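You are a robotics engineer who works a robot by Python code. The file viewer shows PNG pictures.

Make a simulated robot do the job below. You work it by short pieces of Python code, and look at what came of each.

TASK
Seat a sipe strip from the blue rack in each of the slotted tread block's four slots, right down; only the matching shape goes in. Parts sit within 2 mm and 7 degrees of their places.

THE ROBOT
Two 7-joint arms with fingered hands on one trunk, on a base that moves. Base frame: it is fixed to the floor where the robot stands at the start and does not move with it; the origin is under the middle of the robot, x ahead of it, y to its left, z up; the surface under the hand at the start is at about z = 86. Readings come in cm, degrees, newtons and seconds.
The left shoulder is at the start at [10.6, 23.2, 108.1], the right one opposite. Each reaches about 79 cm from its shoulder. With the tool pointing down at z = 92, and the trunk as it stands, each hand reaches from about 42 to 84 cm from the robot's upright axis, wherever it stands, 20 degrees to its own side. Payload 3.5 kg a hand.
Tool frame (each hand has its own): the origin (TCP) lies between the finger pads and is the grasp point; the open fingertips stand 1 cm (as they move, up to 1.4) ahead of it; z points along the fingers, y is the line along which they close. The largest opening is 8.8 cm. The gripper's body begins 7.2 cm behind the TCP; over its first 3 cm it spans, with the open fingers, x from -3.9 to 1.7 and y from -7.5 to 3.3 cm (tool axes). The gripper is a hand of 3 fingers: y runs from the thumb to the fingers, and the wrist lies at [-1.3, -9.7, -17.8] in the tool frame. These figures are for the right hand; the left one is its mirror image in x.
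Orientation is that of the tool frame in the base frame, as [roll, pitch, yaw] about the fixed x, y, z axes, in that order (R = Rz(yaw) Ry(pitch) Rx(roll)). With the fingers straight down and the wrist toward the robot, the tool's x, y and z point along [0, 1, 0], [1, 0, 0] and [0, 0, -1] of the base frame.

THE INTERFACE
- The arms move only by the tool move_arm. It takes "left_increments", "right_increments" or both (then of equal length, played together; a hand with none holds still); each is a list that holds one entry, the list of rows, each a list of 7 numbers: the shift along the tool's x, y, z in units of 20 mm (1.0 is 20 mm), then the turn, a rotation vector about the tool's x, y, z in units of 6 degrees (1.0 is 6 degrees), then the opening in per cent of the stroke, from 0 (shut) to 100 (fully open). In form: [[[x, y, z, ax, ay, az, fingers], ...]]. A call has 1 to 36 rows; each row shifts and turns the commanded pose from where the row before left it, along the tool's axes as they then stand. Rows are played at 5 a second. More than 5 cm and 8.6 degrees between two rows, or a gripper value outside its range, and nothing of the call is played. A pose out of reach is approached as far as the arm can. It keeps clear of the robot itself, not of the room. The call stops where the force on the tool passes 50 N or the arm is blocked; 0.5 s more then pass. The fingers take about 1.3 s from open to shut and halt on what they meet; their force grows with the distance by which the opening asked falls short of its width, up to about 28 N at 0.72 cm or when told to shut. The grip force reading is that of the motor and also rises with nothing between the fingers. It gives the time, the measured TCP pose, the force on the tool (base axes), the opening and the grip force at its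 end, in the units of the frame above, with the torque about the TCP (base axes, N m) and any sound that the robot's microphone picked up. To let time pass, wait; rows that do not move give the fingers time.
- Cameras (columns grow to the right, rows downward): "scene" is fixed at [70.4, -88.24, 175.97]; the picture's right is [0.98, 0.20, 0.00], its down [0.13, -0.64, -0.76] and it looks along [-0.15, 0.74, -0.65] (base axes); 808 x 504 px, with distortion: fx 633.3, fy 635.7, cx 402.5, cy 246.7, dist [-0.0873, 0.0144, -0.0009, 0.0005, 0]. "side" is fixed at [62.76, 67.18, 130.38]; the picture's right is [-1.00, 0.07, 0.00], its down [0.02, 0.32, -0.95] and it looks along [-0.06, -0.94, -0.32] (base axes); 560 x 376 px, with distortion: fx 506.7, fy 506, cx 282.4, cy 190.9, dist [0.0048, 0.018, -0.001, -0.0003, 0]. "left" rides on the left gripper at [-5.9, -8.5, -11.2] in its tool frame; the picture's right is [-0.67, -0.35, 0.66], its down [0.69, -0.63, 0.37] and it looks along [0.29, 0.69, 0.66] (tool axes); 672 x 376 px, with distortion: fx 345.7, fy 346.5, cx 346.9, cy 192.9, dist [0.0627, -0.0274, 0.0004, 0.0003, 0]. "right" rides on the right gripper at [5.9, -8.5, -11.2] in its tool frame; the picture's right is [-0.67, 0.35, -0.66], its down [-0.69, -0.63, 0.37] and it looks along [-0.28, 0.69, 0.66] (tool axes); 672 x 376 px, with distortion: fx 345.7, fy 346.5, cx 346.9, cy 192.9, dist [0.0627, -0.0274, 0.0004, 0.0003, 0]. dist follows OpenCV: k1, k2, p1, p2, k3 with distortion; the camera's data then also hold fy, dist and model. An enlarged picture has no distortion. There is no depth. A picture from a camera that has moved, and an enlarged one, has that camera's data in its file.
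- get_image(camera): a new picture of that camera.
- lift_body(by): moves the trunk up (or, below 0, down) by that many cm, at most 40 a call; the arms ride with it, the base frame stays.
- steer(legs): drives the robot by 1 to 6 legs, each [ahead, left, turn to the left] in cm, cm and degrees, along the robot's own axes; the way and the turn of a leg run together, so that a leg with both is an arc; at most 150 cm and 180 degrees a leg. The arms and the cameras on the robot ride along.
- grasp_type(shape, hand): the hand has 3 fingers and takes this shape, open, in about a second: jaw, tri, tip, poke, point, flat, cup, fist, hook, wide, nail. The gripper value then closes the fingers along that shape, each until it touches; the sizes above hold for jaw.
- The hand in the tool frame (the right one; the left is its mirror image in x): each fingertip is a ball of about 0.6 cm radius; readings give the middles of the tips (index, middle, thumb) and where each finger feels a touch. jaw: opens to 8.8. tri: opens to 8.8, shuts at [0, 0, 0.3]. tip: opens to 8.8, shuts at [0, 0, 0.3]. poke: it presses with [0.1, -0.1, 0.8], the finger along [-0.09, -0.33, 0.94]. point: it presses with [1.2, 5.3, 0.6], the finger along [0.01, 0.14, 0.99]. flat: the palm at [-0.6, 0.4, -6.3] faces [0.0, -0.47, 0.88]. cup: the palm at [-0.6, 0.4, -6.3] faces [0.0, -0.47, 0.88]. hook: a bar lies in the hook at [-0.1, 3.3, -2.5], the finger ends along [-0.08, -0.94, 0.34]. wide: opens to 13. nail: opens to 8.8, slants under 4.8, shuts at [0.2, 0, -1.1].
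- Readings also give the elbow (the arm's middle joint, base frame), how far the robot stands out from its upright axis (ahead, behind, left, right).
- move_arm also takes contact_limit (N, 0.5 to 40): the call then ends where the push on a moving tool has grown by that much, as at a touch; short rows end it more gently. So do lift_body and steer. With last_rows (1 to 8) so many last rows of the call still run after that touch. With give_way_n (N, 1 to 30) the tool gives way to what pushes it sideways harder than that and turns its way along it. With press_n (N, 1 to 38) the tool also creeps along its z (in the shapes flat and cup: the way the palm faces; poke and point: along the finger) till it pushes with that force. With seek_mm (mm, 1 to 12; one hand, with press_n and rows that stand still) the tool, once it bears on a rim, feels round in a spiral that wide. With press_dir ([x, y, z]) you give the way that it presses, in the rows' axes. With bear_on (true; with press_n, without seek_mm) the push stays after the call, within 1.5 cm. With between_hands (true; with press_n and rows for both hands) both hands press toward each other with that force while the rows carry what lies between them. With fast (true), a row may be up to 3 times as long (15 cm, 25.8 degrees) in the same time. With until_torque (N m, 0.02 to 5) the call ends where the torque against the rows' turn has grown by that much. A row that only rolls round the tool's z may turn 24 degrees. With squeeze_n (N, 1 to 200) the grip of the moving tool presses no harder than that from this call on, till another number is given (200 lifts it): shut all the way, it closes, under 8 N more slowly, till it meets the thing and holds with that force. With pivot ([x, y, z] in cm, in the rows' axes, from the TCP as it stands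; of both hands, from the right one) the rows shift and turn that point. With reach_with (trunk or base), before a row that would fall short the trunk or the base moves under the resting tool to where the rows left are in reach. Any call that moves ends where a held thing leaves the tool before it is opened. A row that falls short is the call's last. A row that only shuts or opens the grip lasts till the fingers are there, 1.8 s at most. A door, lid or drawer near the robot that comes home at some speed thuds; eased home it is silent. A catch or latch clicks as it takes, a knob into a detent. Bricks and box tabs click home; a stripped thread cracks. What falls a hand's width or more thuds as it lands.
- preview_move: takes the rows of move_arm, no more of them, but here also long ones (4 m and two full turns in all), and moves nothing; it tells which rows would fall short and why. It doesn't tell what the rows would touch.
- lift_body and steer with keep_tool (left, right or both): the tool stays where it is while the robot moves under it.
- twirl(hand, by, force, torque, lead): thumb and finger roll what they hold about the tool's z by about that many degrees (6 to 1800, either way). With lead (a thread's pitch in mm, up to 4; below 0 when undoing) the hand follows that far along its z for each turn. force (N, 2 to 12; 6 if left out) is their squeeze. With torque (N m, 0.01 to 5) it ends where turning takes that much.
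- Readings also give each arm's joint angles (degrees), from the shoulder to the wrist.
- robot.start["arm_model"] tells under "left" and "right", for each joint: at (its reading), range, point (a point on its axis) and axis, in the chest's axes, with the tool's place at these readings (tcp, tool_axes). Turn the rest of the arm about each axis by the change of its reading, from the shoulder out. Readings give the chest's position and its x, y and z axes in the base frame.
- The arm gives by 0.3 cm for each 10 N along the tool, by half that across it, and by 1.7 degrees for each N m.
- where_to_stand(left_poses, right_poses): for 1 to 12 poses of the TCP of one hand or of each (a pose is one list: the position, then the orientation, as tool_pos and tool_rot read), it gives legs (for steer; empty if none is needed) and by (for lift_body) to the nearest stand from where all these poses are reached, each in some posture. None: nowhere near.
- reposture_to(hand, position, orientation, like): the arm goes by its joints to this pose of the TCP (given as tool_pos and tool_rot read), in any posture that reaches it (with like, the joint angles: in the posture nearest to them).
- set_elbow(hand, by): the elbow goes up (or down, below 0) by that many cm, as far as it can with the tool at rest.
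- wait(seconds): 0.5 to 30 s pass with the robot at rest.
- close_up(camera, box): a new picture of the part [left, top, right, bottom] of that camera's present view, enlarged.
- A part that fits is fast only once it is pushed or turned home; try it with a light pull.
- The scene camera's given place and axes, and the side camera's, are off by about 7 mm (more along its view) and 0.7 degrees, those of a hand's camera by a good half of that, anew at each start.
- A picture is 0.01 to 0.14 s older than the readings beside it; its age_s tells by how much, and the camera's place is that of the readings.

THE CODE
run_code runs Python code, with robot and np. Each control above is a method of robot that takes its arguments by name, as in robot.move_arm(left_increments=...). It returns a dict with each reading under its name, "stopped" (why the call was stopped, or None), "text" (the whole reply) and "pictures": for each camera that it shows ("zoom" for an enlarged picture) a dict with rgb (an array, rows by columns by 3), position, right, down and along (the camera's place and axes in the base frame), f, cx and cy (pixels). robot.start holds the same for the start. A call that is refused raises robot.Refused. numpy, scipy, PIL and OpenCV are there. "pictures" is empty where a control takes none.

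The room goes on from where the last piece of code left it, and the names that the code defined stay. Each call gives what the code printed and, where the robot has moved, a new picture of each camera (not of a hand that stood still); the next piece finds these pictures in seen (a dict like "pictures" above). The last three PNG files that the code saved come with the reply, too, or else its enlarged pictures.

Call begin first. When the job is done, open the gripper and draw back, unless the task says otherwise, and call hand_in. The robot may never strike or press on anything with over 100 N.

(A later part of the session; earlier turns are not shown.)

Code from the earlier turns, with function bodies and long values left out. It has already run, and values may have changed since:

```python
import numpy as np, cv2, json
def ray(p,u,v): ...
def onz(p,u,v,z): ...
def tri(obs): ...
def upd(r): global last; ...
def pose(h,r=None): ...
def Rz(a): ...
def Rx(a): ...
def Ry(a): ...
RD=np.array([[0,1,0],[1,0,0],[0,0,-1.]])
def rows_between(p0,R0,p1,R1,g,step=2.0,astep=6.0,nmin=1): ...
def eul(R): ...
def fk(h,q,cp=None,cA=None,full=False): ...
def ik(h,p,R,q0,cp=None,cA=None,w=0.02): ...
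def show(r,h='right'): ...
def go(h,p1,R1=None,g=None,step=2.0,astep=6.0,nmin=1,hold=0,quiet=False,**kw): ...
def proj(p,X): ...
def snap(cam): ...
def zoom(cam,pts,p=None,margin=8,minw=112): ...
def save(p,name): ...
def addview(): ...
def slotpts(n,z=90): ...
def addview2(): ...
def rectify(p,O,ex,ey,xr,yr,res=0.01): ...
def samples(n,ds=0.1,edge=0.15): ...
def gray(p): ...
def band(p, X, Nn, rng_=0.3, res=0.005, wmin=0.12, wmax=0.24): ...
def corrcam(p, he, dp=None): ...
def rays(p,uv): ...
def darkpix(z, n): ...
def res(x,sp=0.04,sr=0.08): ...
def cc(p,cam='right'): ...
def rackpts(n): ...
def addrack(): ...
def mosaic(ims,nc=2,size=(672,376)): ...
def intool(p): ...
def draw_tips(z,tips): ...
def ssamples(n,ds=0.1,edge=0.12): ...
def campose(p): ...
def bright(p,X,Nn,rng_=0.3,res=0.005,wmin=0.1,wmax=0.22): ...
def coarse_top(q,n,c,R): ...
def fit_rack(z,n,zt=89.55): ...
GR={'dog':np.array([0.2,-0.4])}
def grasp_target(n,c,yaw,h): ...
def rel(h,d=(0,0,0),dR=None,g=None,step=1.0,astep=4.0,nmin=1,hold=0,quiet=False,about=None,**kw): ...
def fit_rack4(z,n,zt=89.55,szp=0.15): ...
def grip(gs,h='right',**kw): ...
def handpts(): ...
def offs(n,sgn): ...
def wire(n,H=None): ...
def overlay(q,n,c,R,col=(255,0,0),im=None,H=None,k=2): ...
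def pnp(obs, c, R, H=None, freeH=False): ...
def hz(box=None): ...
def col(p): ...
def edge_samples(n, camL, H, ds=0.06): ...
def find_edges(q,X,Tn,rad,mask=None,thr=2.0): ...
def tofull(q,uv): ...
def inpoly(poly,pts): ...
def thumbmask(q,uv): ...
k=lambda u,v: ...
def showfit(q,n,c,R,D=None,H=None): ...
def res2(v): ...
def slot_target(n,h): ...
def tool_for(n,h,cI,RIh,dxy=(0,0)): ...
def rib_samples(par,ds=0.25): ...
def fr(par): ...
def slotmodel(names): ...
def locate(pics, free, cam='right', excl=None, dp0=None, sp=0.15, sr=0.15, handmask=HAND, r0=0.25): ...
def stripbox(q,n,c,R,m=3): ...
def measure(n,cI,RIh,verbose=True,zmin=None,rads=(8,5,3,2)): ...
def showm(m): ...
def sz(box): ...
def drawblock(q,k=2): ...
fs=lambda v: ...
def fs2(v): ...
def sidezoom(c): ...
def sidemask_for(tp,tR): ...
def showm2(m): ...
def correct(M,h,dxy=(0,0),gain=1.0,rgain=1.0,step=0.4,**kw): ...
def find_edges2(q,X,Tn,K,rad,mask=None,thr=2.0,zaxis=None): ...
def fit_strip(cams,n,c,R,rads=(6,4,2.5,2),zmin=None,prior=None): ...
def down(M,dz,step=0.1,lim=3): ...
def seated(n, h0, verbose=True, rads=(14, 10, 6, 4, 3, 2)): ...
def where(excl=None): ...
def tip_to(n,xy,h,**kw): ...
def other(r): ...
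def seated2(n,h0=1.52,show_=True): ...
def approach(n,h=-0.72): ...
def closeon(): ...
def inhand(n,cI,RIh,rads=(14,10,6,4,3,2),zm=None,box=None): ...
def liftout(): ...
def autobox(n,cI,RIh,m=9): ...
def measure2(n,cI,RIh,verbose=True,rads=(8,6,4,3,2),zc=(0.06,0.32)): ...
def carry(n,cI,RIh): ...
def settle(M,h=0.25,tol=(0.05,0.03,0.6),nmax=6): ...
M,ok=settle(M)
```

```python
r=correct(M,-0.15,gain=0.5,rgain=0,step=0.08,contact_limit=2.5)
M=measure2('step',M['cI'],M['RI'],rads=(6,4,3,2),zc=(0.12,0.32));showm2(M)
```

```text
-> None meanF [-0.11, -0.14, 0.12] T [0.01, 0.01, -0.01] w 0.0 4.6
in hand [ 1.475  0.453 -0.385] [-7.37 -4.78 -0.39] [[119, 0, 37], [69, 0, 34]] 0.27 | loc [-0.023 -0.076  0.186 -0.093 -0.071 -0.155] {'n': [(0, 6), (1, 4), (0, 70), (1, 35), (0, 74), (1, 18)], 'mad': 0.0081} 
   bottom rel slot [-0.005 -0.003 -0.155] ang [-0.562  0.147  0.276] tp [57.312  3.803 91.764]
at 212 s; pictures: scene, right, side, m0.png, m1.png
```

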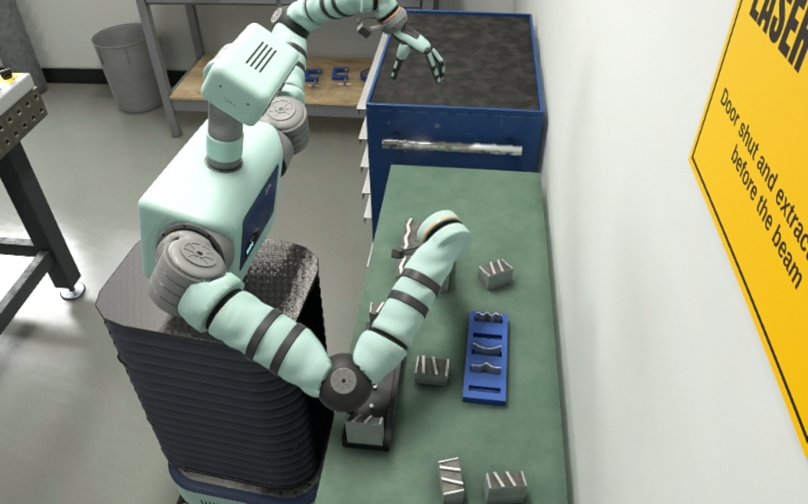

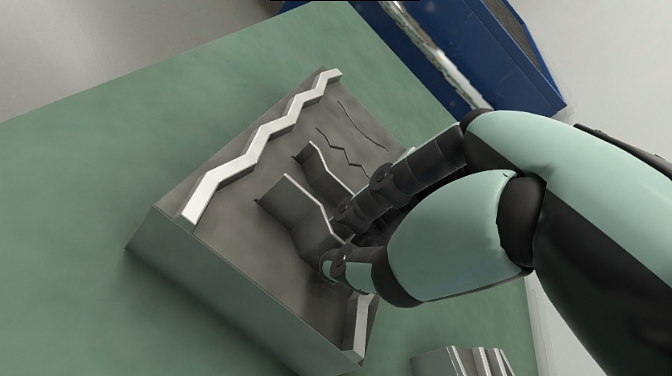

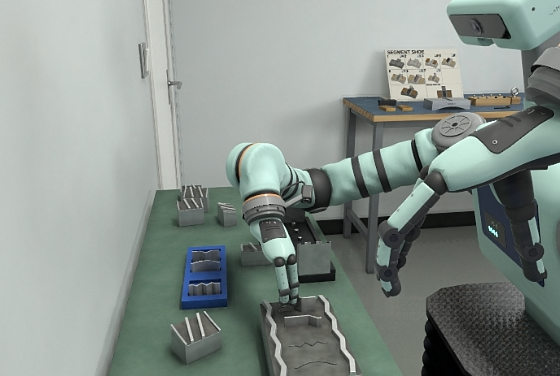

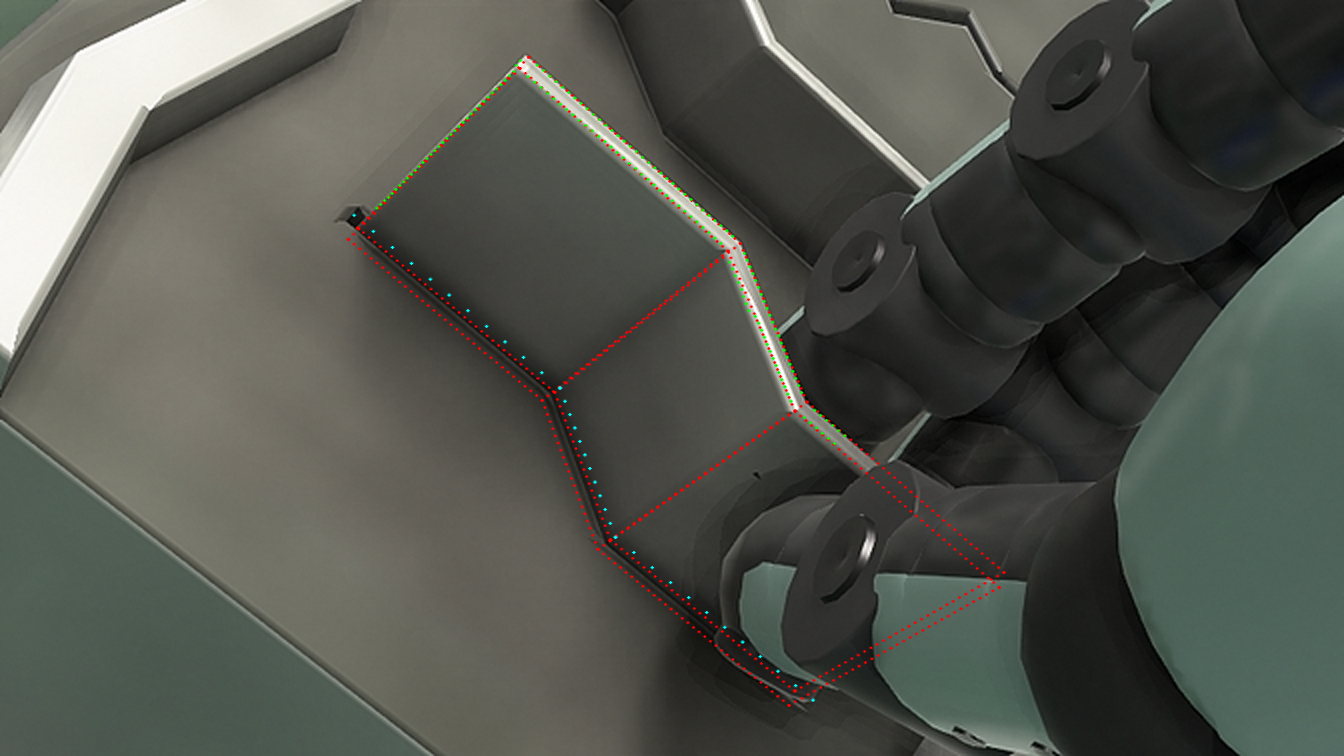

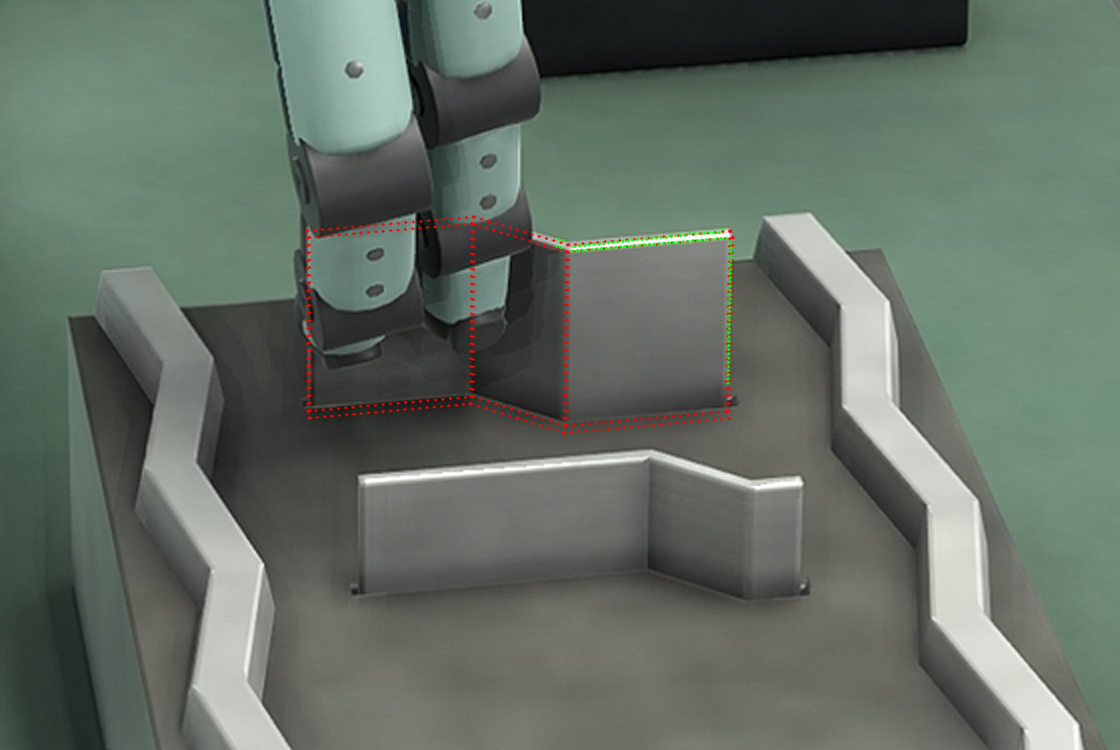

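```python
r=down(M,0.35)
M=measure2('step',M['cI'],M['RI'],rads=(6,4,3,2),zc=(0.12,0.2))
if not r['stopped']:
    r=down(M,0.25)
    M=measure2('step',M['cI'],M['RI'],rads=(6,4,3,2),zc=(0.12,0.2))
showm2(M)
```

```text
-> None meanF [0.34, 0.47, -0.15] [1.4, 0.5, -1.2] T [-0.01, -0.01, -0.02] w 0.0 5.1 [[0.82, -0.04, 0.41], [-0.63, -0.02, 0.33], [0.04, -0.06, 0.24]] []
in hand [ 1.478  0.423 -0.401] [-5.25 -5.43 -0.73] [[118, 0, 31], [69, 0, 29]] 0.3 | loc [-0.015  0.043  0.143 -0.088 -0.018 -0.242] {'n': [(0, 2), (1, 5), (0, 66), (1, 34), (0, 70), (1, 15)], 'mad': 0.0082} 
   bottom rel slot [-0.055  0.007 -0.499] ang [ 1.545 -0.51  -0.147] tp [57.239  3.746 91.408]
-> None meanF [0.05, -0.08, -0.46] [-0.4, -0.3, 0.0] T [-0.02, -0.01, -0.01] w 0.0 4.7 [[0.76, -0.02, 0.29], [-0.69, 0.01, 0.33], [0.02, -0.07, 0.34]] []
in hand [ 1.493  0.408 -0.428] [-7.99 -5.32 -0.92] [[118, 0, 27], [69, 0, 24]] 0.48 | loc [-0.001 -0.058  0.088 -0.021  0.021 -0.078] {'n': [(0, 1), (1, 4), (0, 65), (1, 30), (0, 69), (1, 13)], 'mad': 0.0075} 
   bottom rel slot [-0.014 -0.074 -0.746] ang [-1.198 -0.348 -0.302] tp [57.295  3.809 91.134]
at 215 s; pictures: scene, right, side, m0.png, m1.png
```

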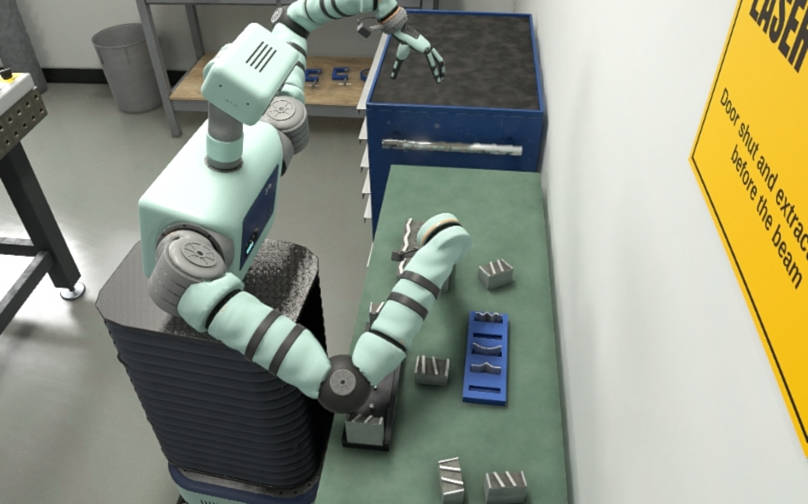

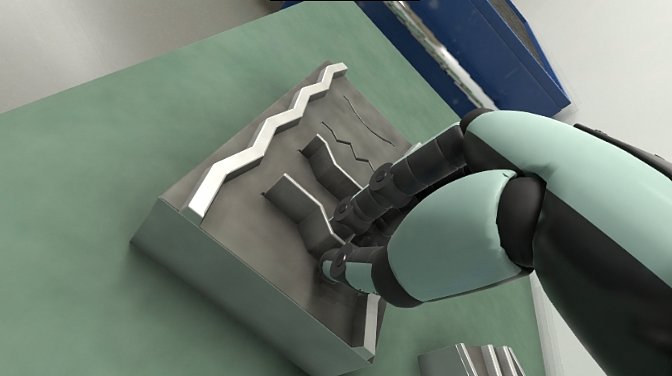

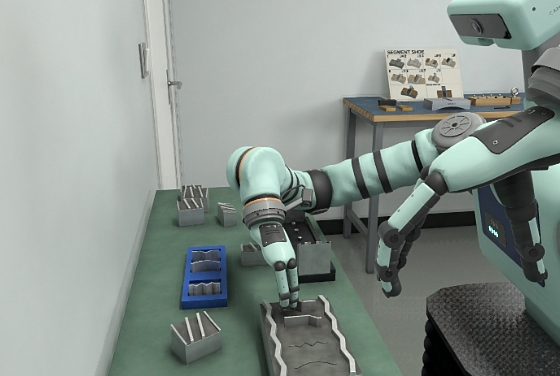

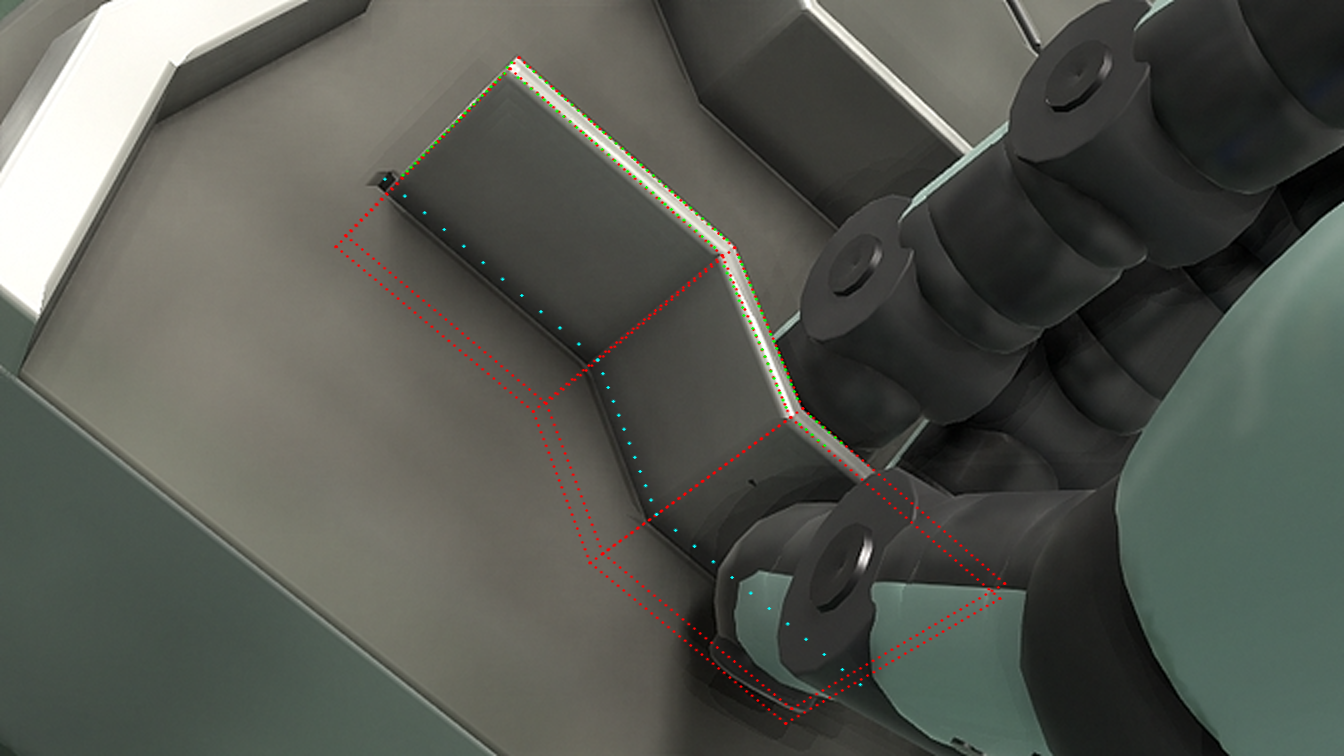

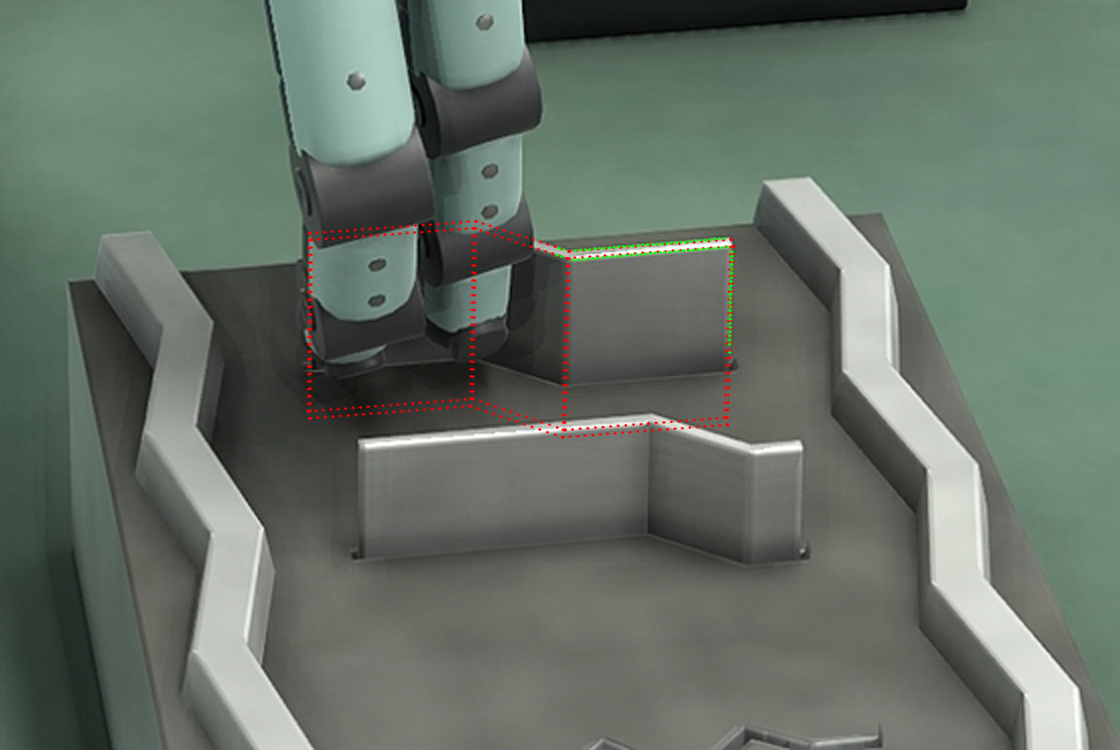

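```python
def release():
    r=grip([5,9,13,16,18,18,18,18]);print(other(r))
    r=rel('right',[0,0,2.8],step=0.5)
    r=rel('right',[1.5,0,1.5],step=1,hold=2)
release();FREE=['bow','zig']
a,b=seated2('step');save(a,'m0');save(b,'m1')
```

```text
stop None | pos [57.33, 3.78, 91.15] rot [173.1, -4.8, -173.7] F [-0.3, -0.2, 0.3] T [0.01, -0.02, -0.02] w 1.33 gf 0.0 q [73.7, 31.8, -39.2, 99.3, -117.1, 93.3, 128.9]
{'right_mean force': [-0.01, 0.0, -0.08], 'right_fingertips': [[0.74, 1.42, 0.4], [-0.69, 1.3, 0.38], [0.02, -1.53, 0.31]]} []
[]
stop None | pos [57.21, 3.83, 93.98] rot [173.1, -4.8, -173.7] F [0.4, -0.3, -0.6] T [0.01, -0.02, 0.0] w 1.33 gf 0.2 q [76.8, 32.2, -38.0, 99.2, -115.9, 95.4, 130.2]
stop None | pos [58.72, 3.95, 95.4] rot [173.1, -4.8, -173.7] F [0.1, 0.2, -0.7] T [0.01, 0.02, -0.02] w 1.33 gf 0.0 q [79.8, 31.9, -37.8, 94.8, -114.4, 96.5, 127.7]
step top [-0.029 -0.006  1.49 ] bottom [-0.042 -0.02  -1.01 ] ang [-0.319  0.312  0.349] [[171, 0, 40], [172, 0, 40]] 0.34 0.0107
at 221 s; pictures: scene, right, side, m0.png, m1.png
```

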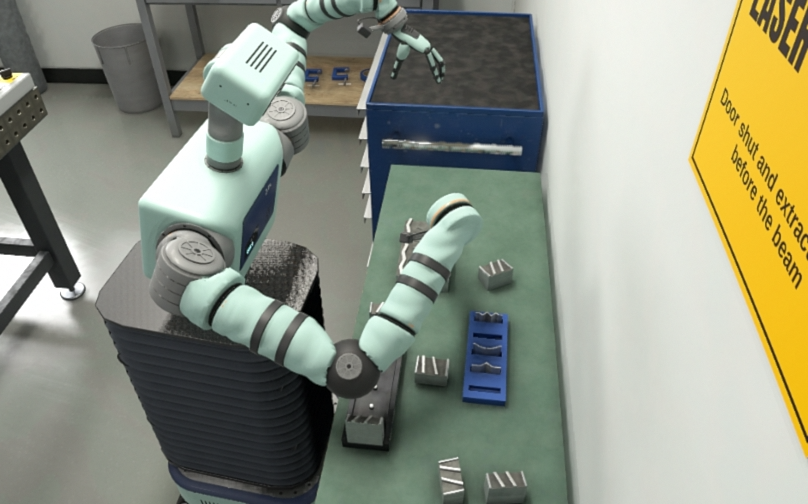

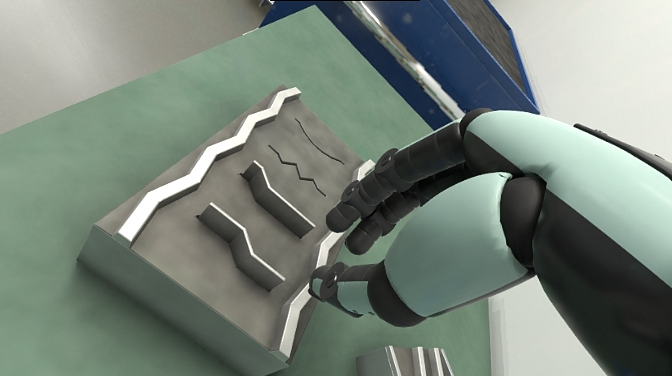

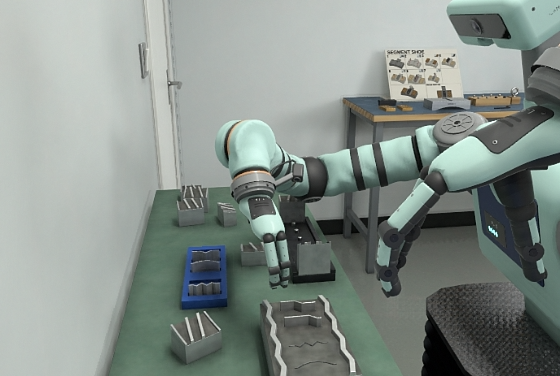

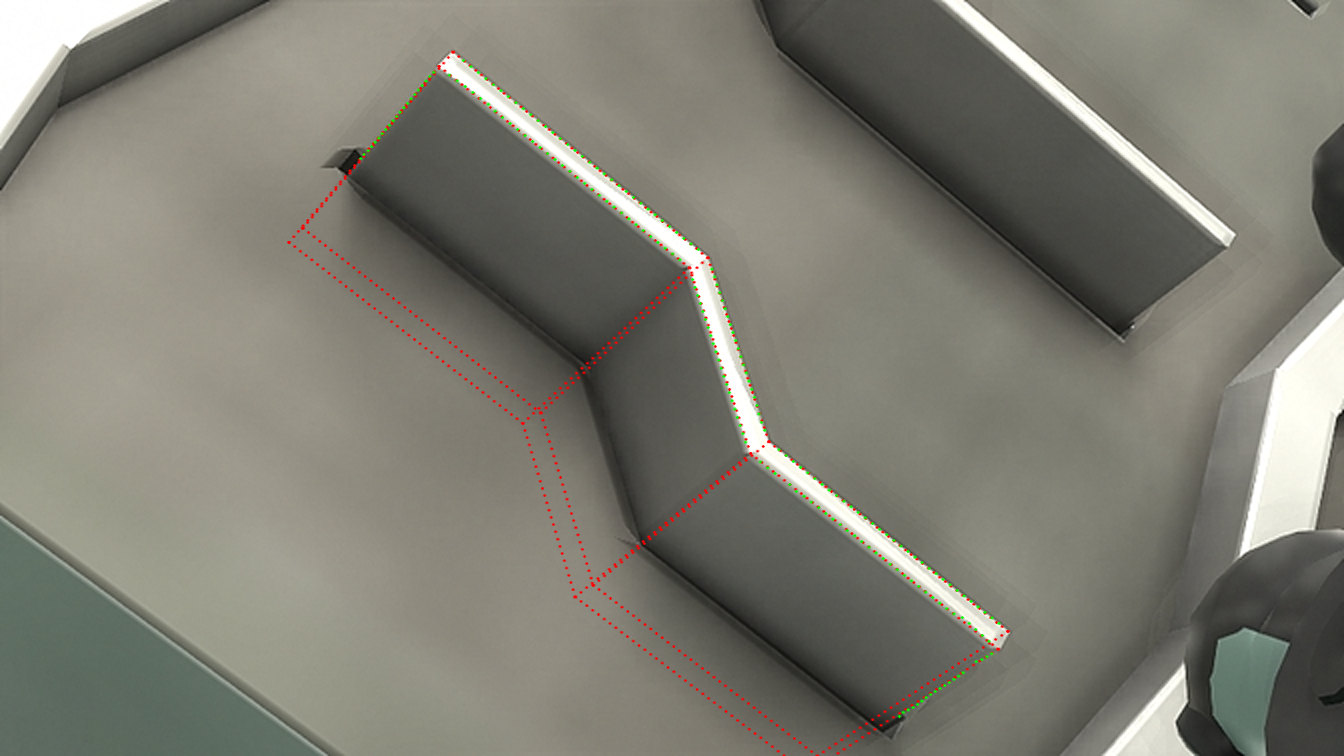

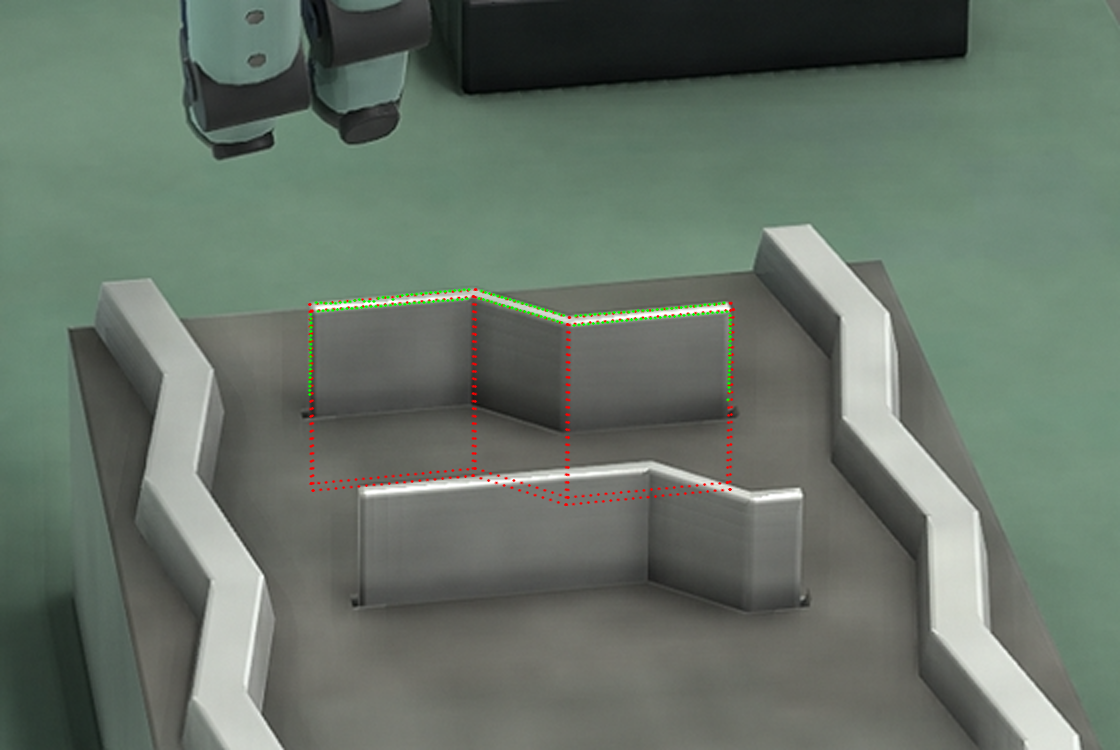

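```python
r=rel('right',[0,0,2])
r=go('right',[64,-6,98],Rz(93.5)@RD,g=22)
GR['bow']=np.array([0.0,-0.35])
cI,RIh=approach('bow')
```

```text
stop None | pos [58.55, 3.87, 97.27] rot [173.1, -4.8, -173.7] F [-1.4, 0.2, 0.1] T [0.0, 0.0, -0.06] w 1.33 gf 0.1 q [82.0, 32.4, -37.0, 94.6, -113.5, 98.0, 128.4]
stop None | pos [64.3, -6.18, 98.15] rot [179.9, 0.2, -176.4] F [1.0, 0.1, 0.5] T [0.02, -0.04, -0.02] w 1.62 gf 0.0 q [83.7, 44.9, -37.4, 90.1, -112.5, 104.4, 114.5]
stop None | pos [70.29, -13.93, 93.88] rot [179.9, 0.1, -176.4] F [0.5, 0.1, 0.3] T [0.03, -0.02, 0.0] w 1.63 gf 0.0 q [81.9, 48.9, -40.6, 74.2, -108.9, 105.2, 94.2]
stop None | pos [70.34, -13.81, 92.18] rot [-179.9, -0.4, -176.6] F [0.2, 0.2, 0.1] T [0.0, 0.01, 0.01] w 1.63 gf 0.1 q [80.5, 48.2, -41.1, 73.7, -109.0, 103.9, 93.8]
[ 70.336 -13.719  89.595] 3.49 [np.int64(43), np.float64(0.002789758466569681)] move [ 0.029 -0.316 -1.717]
stop None | pos [70.27, -14.23, 90.69] rot [179.9, 0.1, -177.0] F [0.1, -0.1, 0.0] T [0.03, -0.03, 0.0] w 1.63 gf 0.1 q [78.2, 48.4, -40.8, 74.7, -109.2, 101.8, 94.1]
[ 70.396 -13.904  89.556] 3.62 [np.int64(42), np.float64(0.0030758530367176744)] move [ 0.007 -0.009 -1.487]
stop None | pos [70.44, -14.22, 89.15] rot [179.9, 0.1, -176.5] F [0.6, -0.4, 0.0] T [0.02, 0.0, -0.02] w 1.63 gf 0.1 q [77.0, 47.8, -41.2, 74.2, -109.2, 100.8, 93.0]
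[ 70.316 -13.676  89.563] 3.56 [np.int64(62), np.float64(0.004025430780339625)] move [-0.031  0.007 -0.231]
stop None | pos [70.36, -14.28, 88.91] rot [-179.5, 0.0, -176.0] F [0.7, -0.3, 0.3] T [0.03, 0.0, 0.01] w 1.63 gf 0.1 q [77.3, 47.7, -41.8, 73.9, -109.4, 101.0, 92.5]
left over [-0.059 -0.029  0.027] [ 0.454  0.001 -0.397] None [[0.59, 1.52, 0.38], [-0.72, 1.47, 0.36], [-0.07, -1.61, 0.36]]
at 230 s; pictures: scene, right, side, m0.png, m1.png
```

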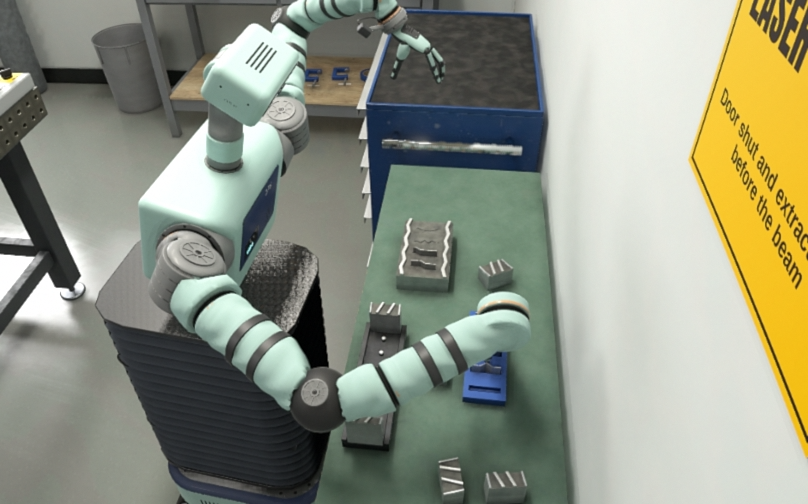

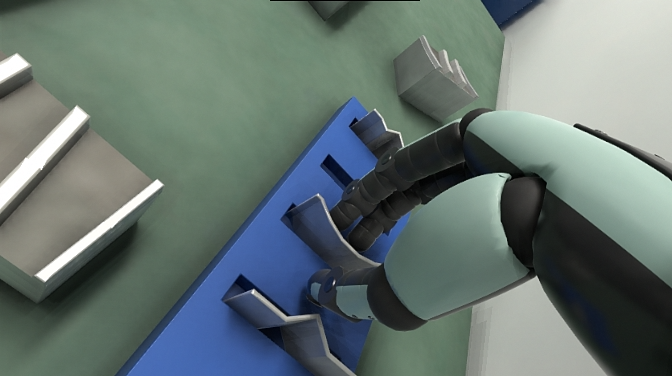

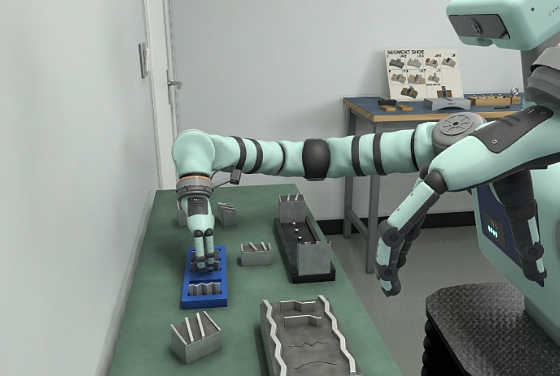

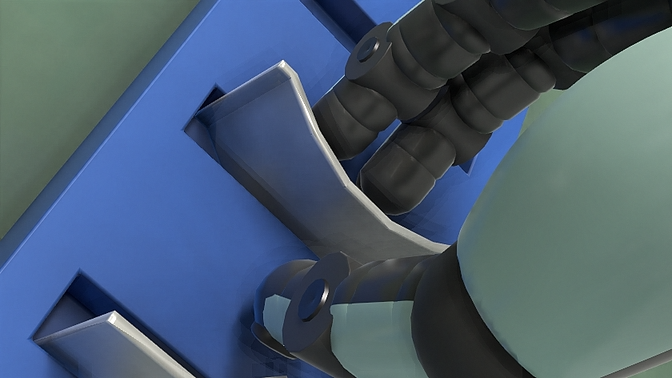

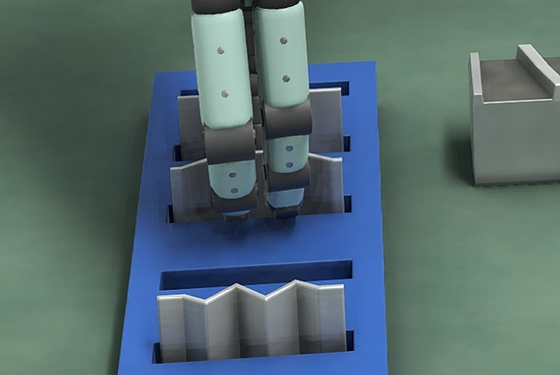

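```python
r=closeon()
HB=[255,172,425,305]
save(hz(),'m0')
```

```text
stop None | pos [70.36, -14.26, 88.91] rot [-179.5, 0.0, -176.0] F [-0.6, 0.5, -0.2] T [0.03, 0.0, -0.04] w 0.31 gf 3.5 q [77.3, 47.7, -41.8, 74.0, -109.4, 101.0, 92.5]
{'right_mean force': [-0.05, 0.18, 0.1], 'right_fingertips': [[0.67, 0.73, 0.25], [-0.66, 0.72, 0.31], [-0.06, -0.59, 0.17]], 'right_touch': [[0.89, 0.21, 0.24], [-0.88, 0.16, 0.32], [0.05, -0.09, 0.21]]} []
stop None | pos [70.36, -14.26, 88.91] rot [-179.5, 0.0, -176.0] F [0.3, 1.0, -0.4] T [0.03, 0.02, -0.01] w 0.34 gf 5.0 q [77.3, 47.7, -41.8, 74.0, -109.4, 101.0, 92.5]
{'right_mean force': [-0.42, 0.5, 0.09], 'right_fingertips': [[0.75, 0.54, 0.32], [-0.66, 0.72, 0.31], [-0.06, -0.59, 0.17]], 'right_touch': [[0.82, 0.2, 0.26], [-0.8, 0.17, 0.24], [0.01, -0.06, 0.11]]} []
[[0.75, 0.54, 0.32], [-0.66, 0.72, 0.31], [-0.06, -0.59, 0.17]] [[0.85, 0.15, 0.35], [-0.84, 0.19, 0.33], [-0.07, -0.07, 0.13]] [-0.1, 0.62, -0.03] 4.8 0.34
at 237 s; pictures: scene, right, side, m0.png
```

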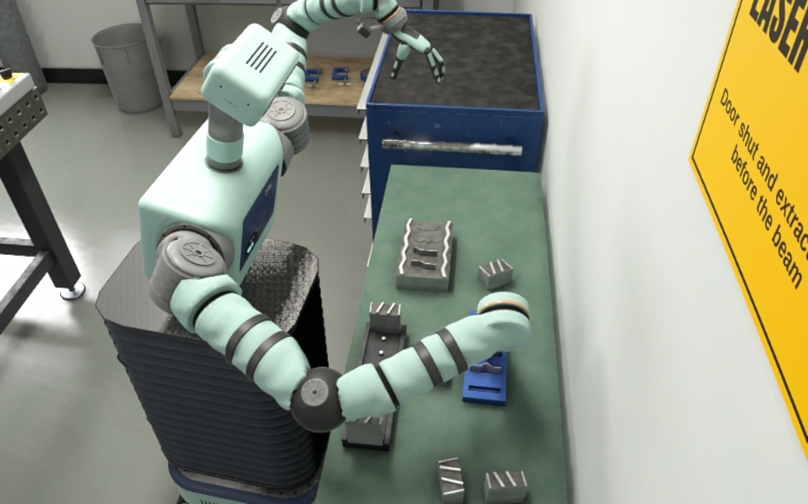

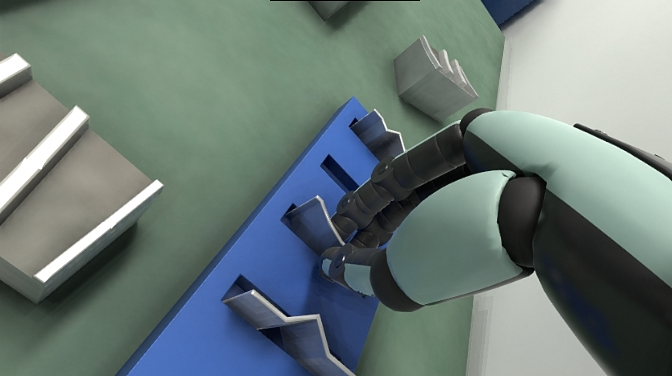

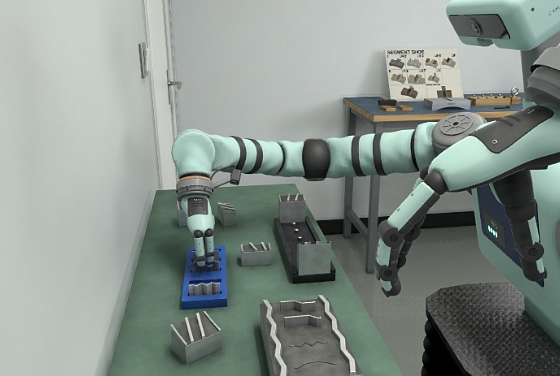

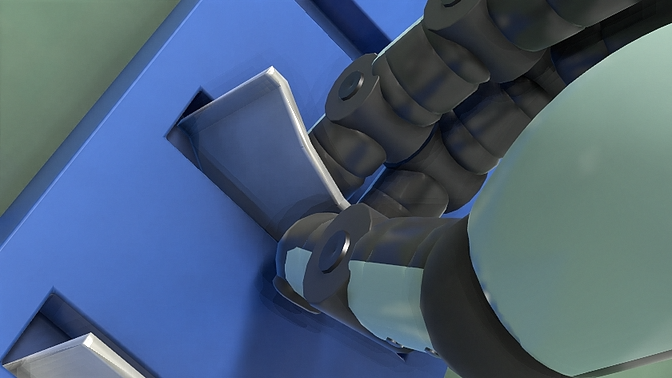

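```python
r=rel('right',[0,0.08,0.05],hold=2)
r=liftout()
if not r['stopped']:
    r=upd(robot.wait(seconds=1));cI,RIh,im=inhand('bow',cI+[0,0,0.12],RIh);save(im,'m0')
```

```text
stop None | pos [70.36, -14.26, 88.91] rot [-179.5, 0.0, -176.0] F [0.1, 0.7, 0.4] T [0.01, 0.0, 0.01] w 0.34 gf 4.6 q [77.3, 47.7, -41.8, 74.0, -109.4, 101.0, 92.5]
None [70.53, -14.17, 89.16] [0.08, -0.15, -0.06] 5.0 0.29 [[0.73, 0.17, 0.28], [-0.86, 0.13, 0.31], [-0.05, -0.07, 0.13]] [[0.75, 0.54, 0.32], [-0.66, 0.72, 0.31], [-0.06, -0.59, 0.17]]
None [70.46, -14.16, 89.62] [-0.31, 0.28, -0.58] 5.2 0.28 [[0.78, 0.28, 0.33], [-0.83, 0.11, 0.26], [0.02, -0.07, 0.19]] [[0.75, 0.54, 0.32], [-0.67, 0.56, 0.29], [-0.06, -0.59, 0.17]]
None [70.44, -14.07, 90.18] [-0.09, -0.08, 0.12] 4.7 0.28 [[0.91, 0.22, 0.33], [-0.82, 0.08, 0.35], [0.03, -0.07, 0.16]] [[0.75, 0.54, 0.32], [-0.67, 0.56, 0.29], [-0.06, -0.59, 0.17]]
None [70.36, -14.13, 91.02] [-0.05, -0.08, 0.1] 5.2 0.22 [[0.89, 0.29, 0.31], [-0.77, 0.12, 0.19], [-0.01, -0.08, 0.23]] [[0.71, 0.66, 0.28], [-0.67, 0.56, 0.29], [-0.06, -0.59, 0.17]]
in hand [-0.135  0.646 -0.159] [-4.29 -0.54 -2.25] 141 [[68, 47, 41]] 0.16
at 243 s; pictures: scene, right, side, m1.png, m0.png
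```

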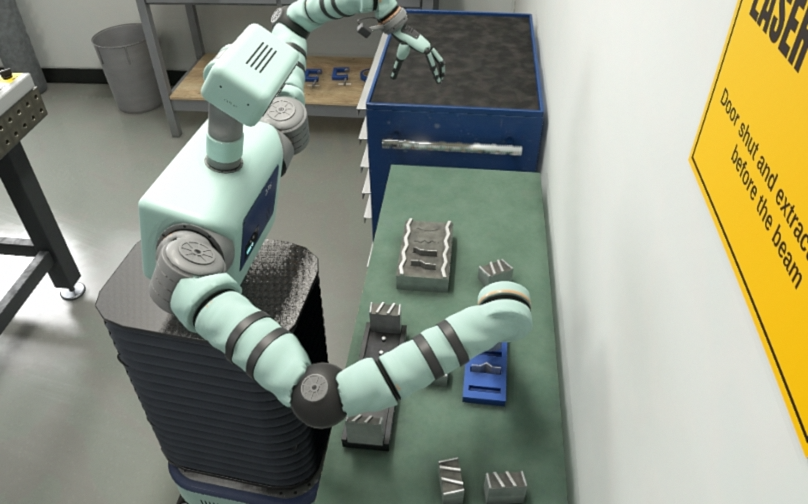

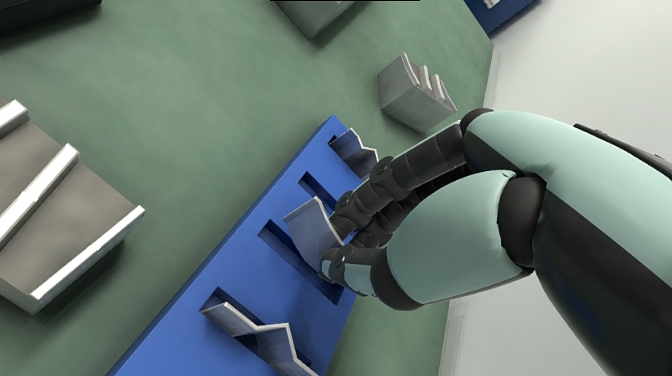

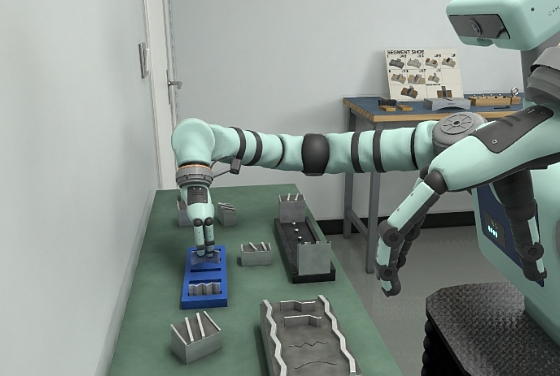

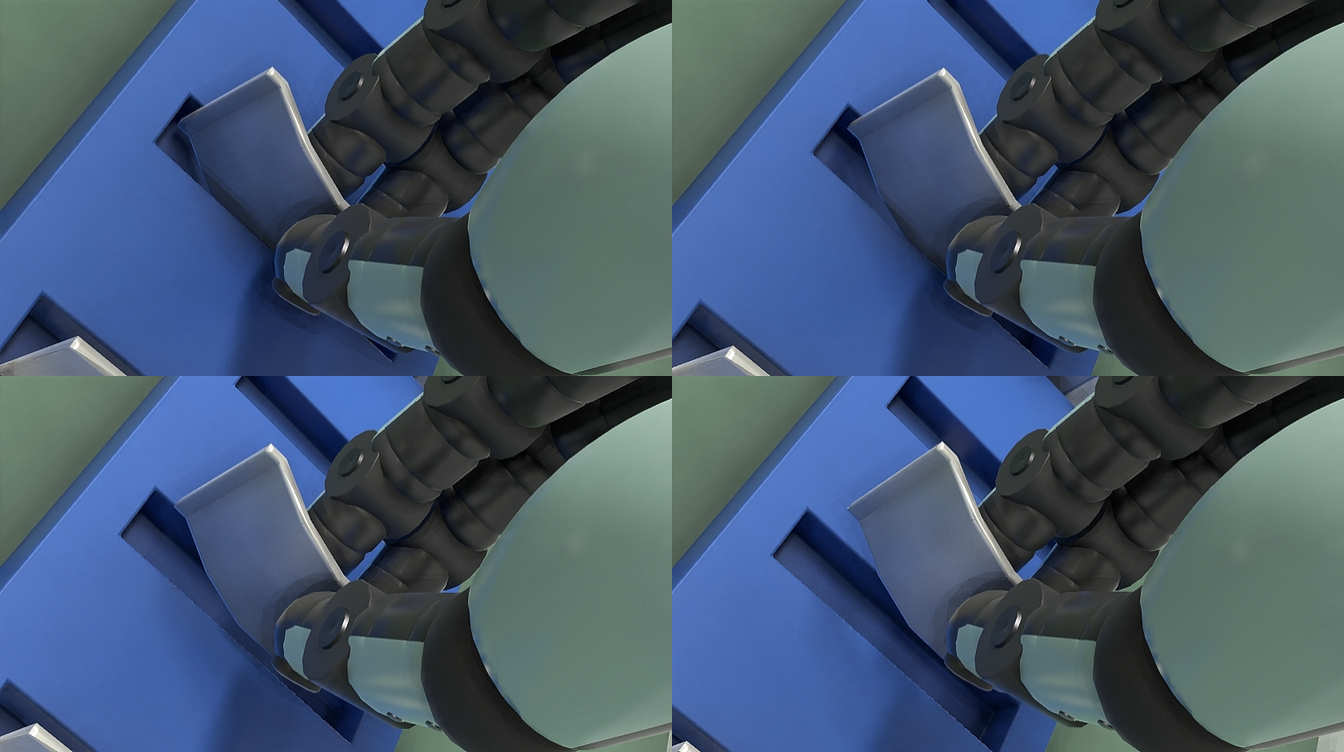

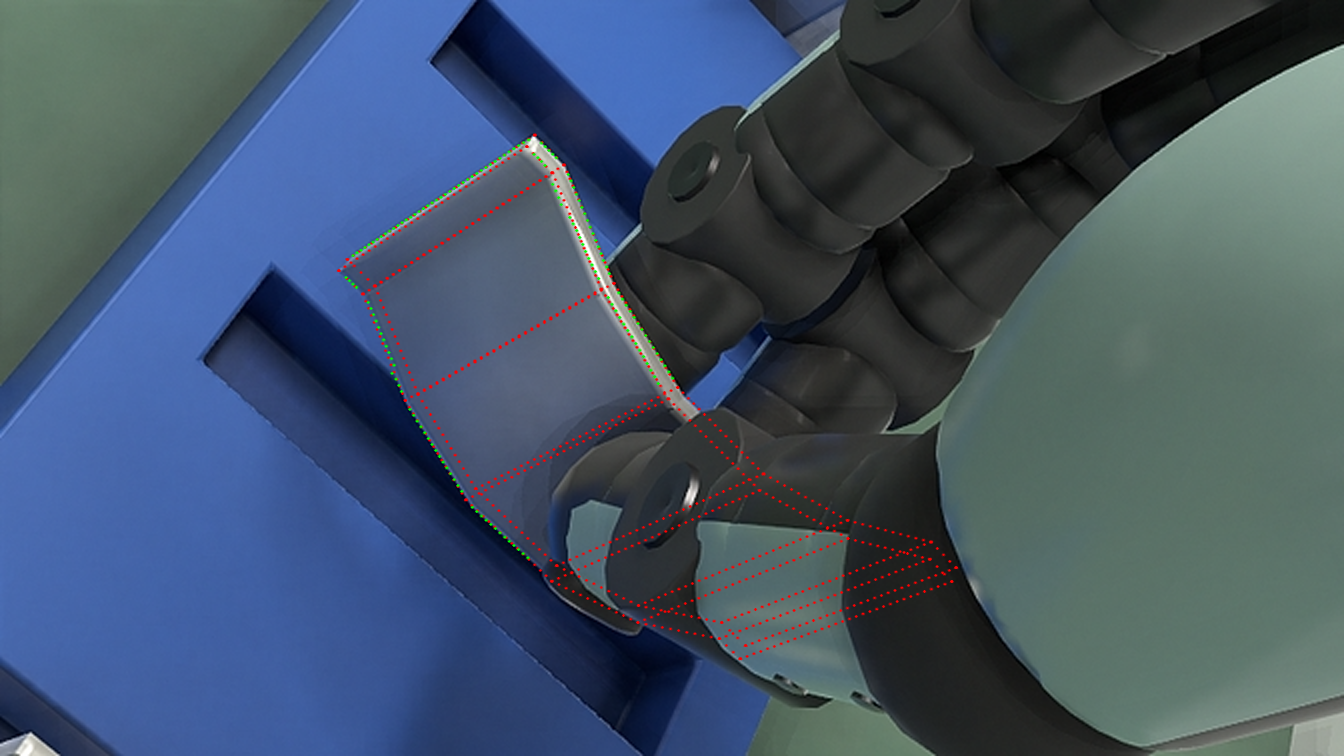

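```python
def along_ray(cI,ytarget):
    o=intool({'position':None})['position'];d=cI-o;return cI+d*(ytarget-cI[1])/d[1]
cI=along_ray(cI,0.47);print(cI)
Z3BOX=[170,225,350,376]
r=carry('bow',cI,RIh)
M=measure2('bow',cI,RIh,rads=(12,9,6,4,3,2));showm2(M)
```

```text
[-0.022  0.47  -0.364]
[54.856 15.546 93.381] [175.69410717962162, -0.368836596963746, -172.83750138457037]
stop None | pos [70.32, -14.28, 95.94] rot [-179.5, 0.0, -176.0] F [-0.4, -0.2, -0.2] T [-0.01, 0.0, 0.02] w 0.21 gf 5.2 q [85.2, 49.9, -42.2, 72.8, -107.8, 107.4, 93.1]
stop None | pos [54.93, 15.82, 96.02] rot [175.5, 0.0, -173.1] F [-0.2, 0.9, -0.4] T [0.05, 0.01, 0.0] w 0.24 gf 5.0 q [88.9, 15.6, -43.9, 89.7, -125.8, 92.6, 139.3]
stop None | pos [54.87, 15.33, 93.54] rot [175.7, -0.7, -172.7] F [-0.6, 0.2, 1.0] T [0.03, 0.0, 0.06] w 0.06 gf 4.9 q [85.8, 15.8, -45.3, 90.4, -126.1, 91.0, 138.3]
[[0.83, 0.22, 0.33], [-0.92, 0.19, 0.29], [0.05, -0.12, 0.25]]
in hand [-0.045  0.388 -0.468] [-4.02  1.29  1.12] [[66, 47, 41], [41, 54, 82]] 0.31 | loc [-0.117 -0.007  0.042 -0.226  0.27   0.02 ] {'n': [(0, 37), (0, 82), (1, 44), (0, 83), (1, 24)], 'mad': 0.0049} 
   bottom rel slot [-0.076 -0.196  1.598] ang [0.063 2.083 3.633] tp [54.849 15.436 93.582]
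at 253 s; pictures: scene, right, side, m0.png, m1.png
```

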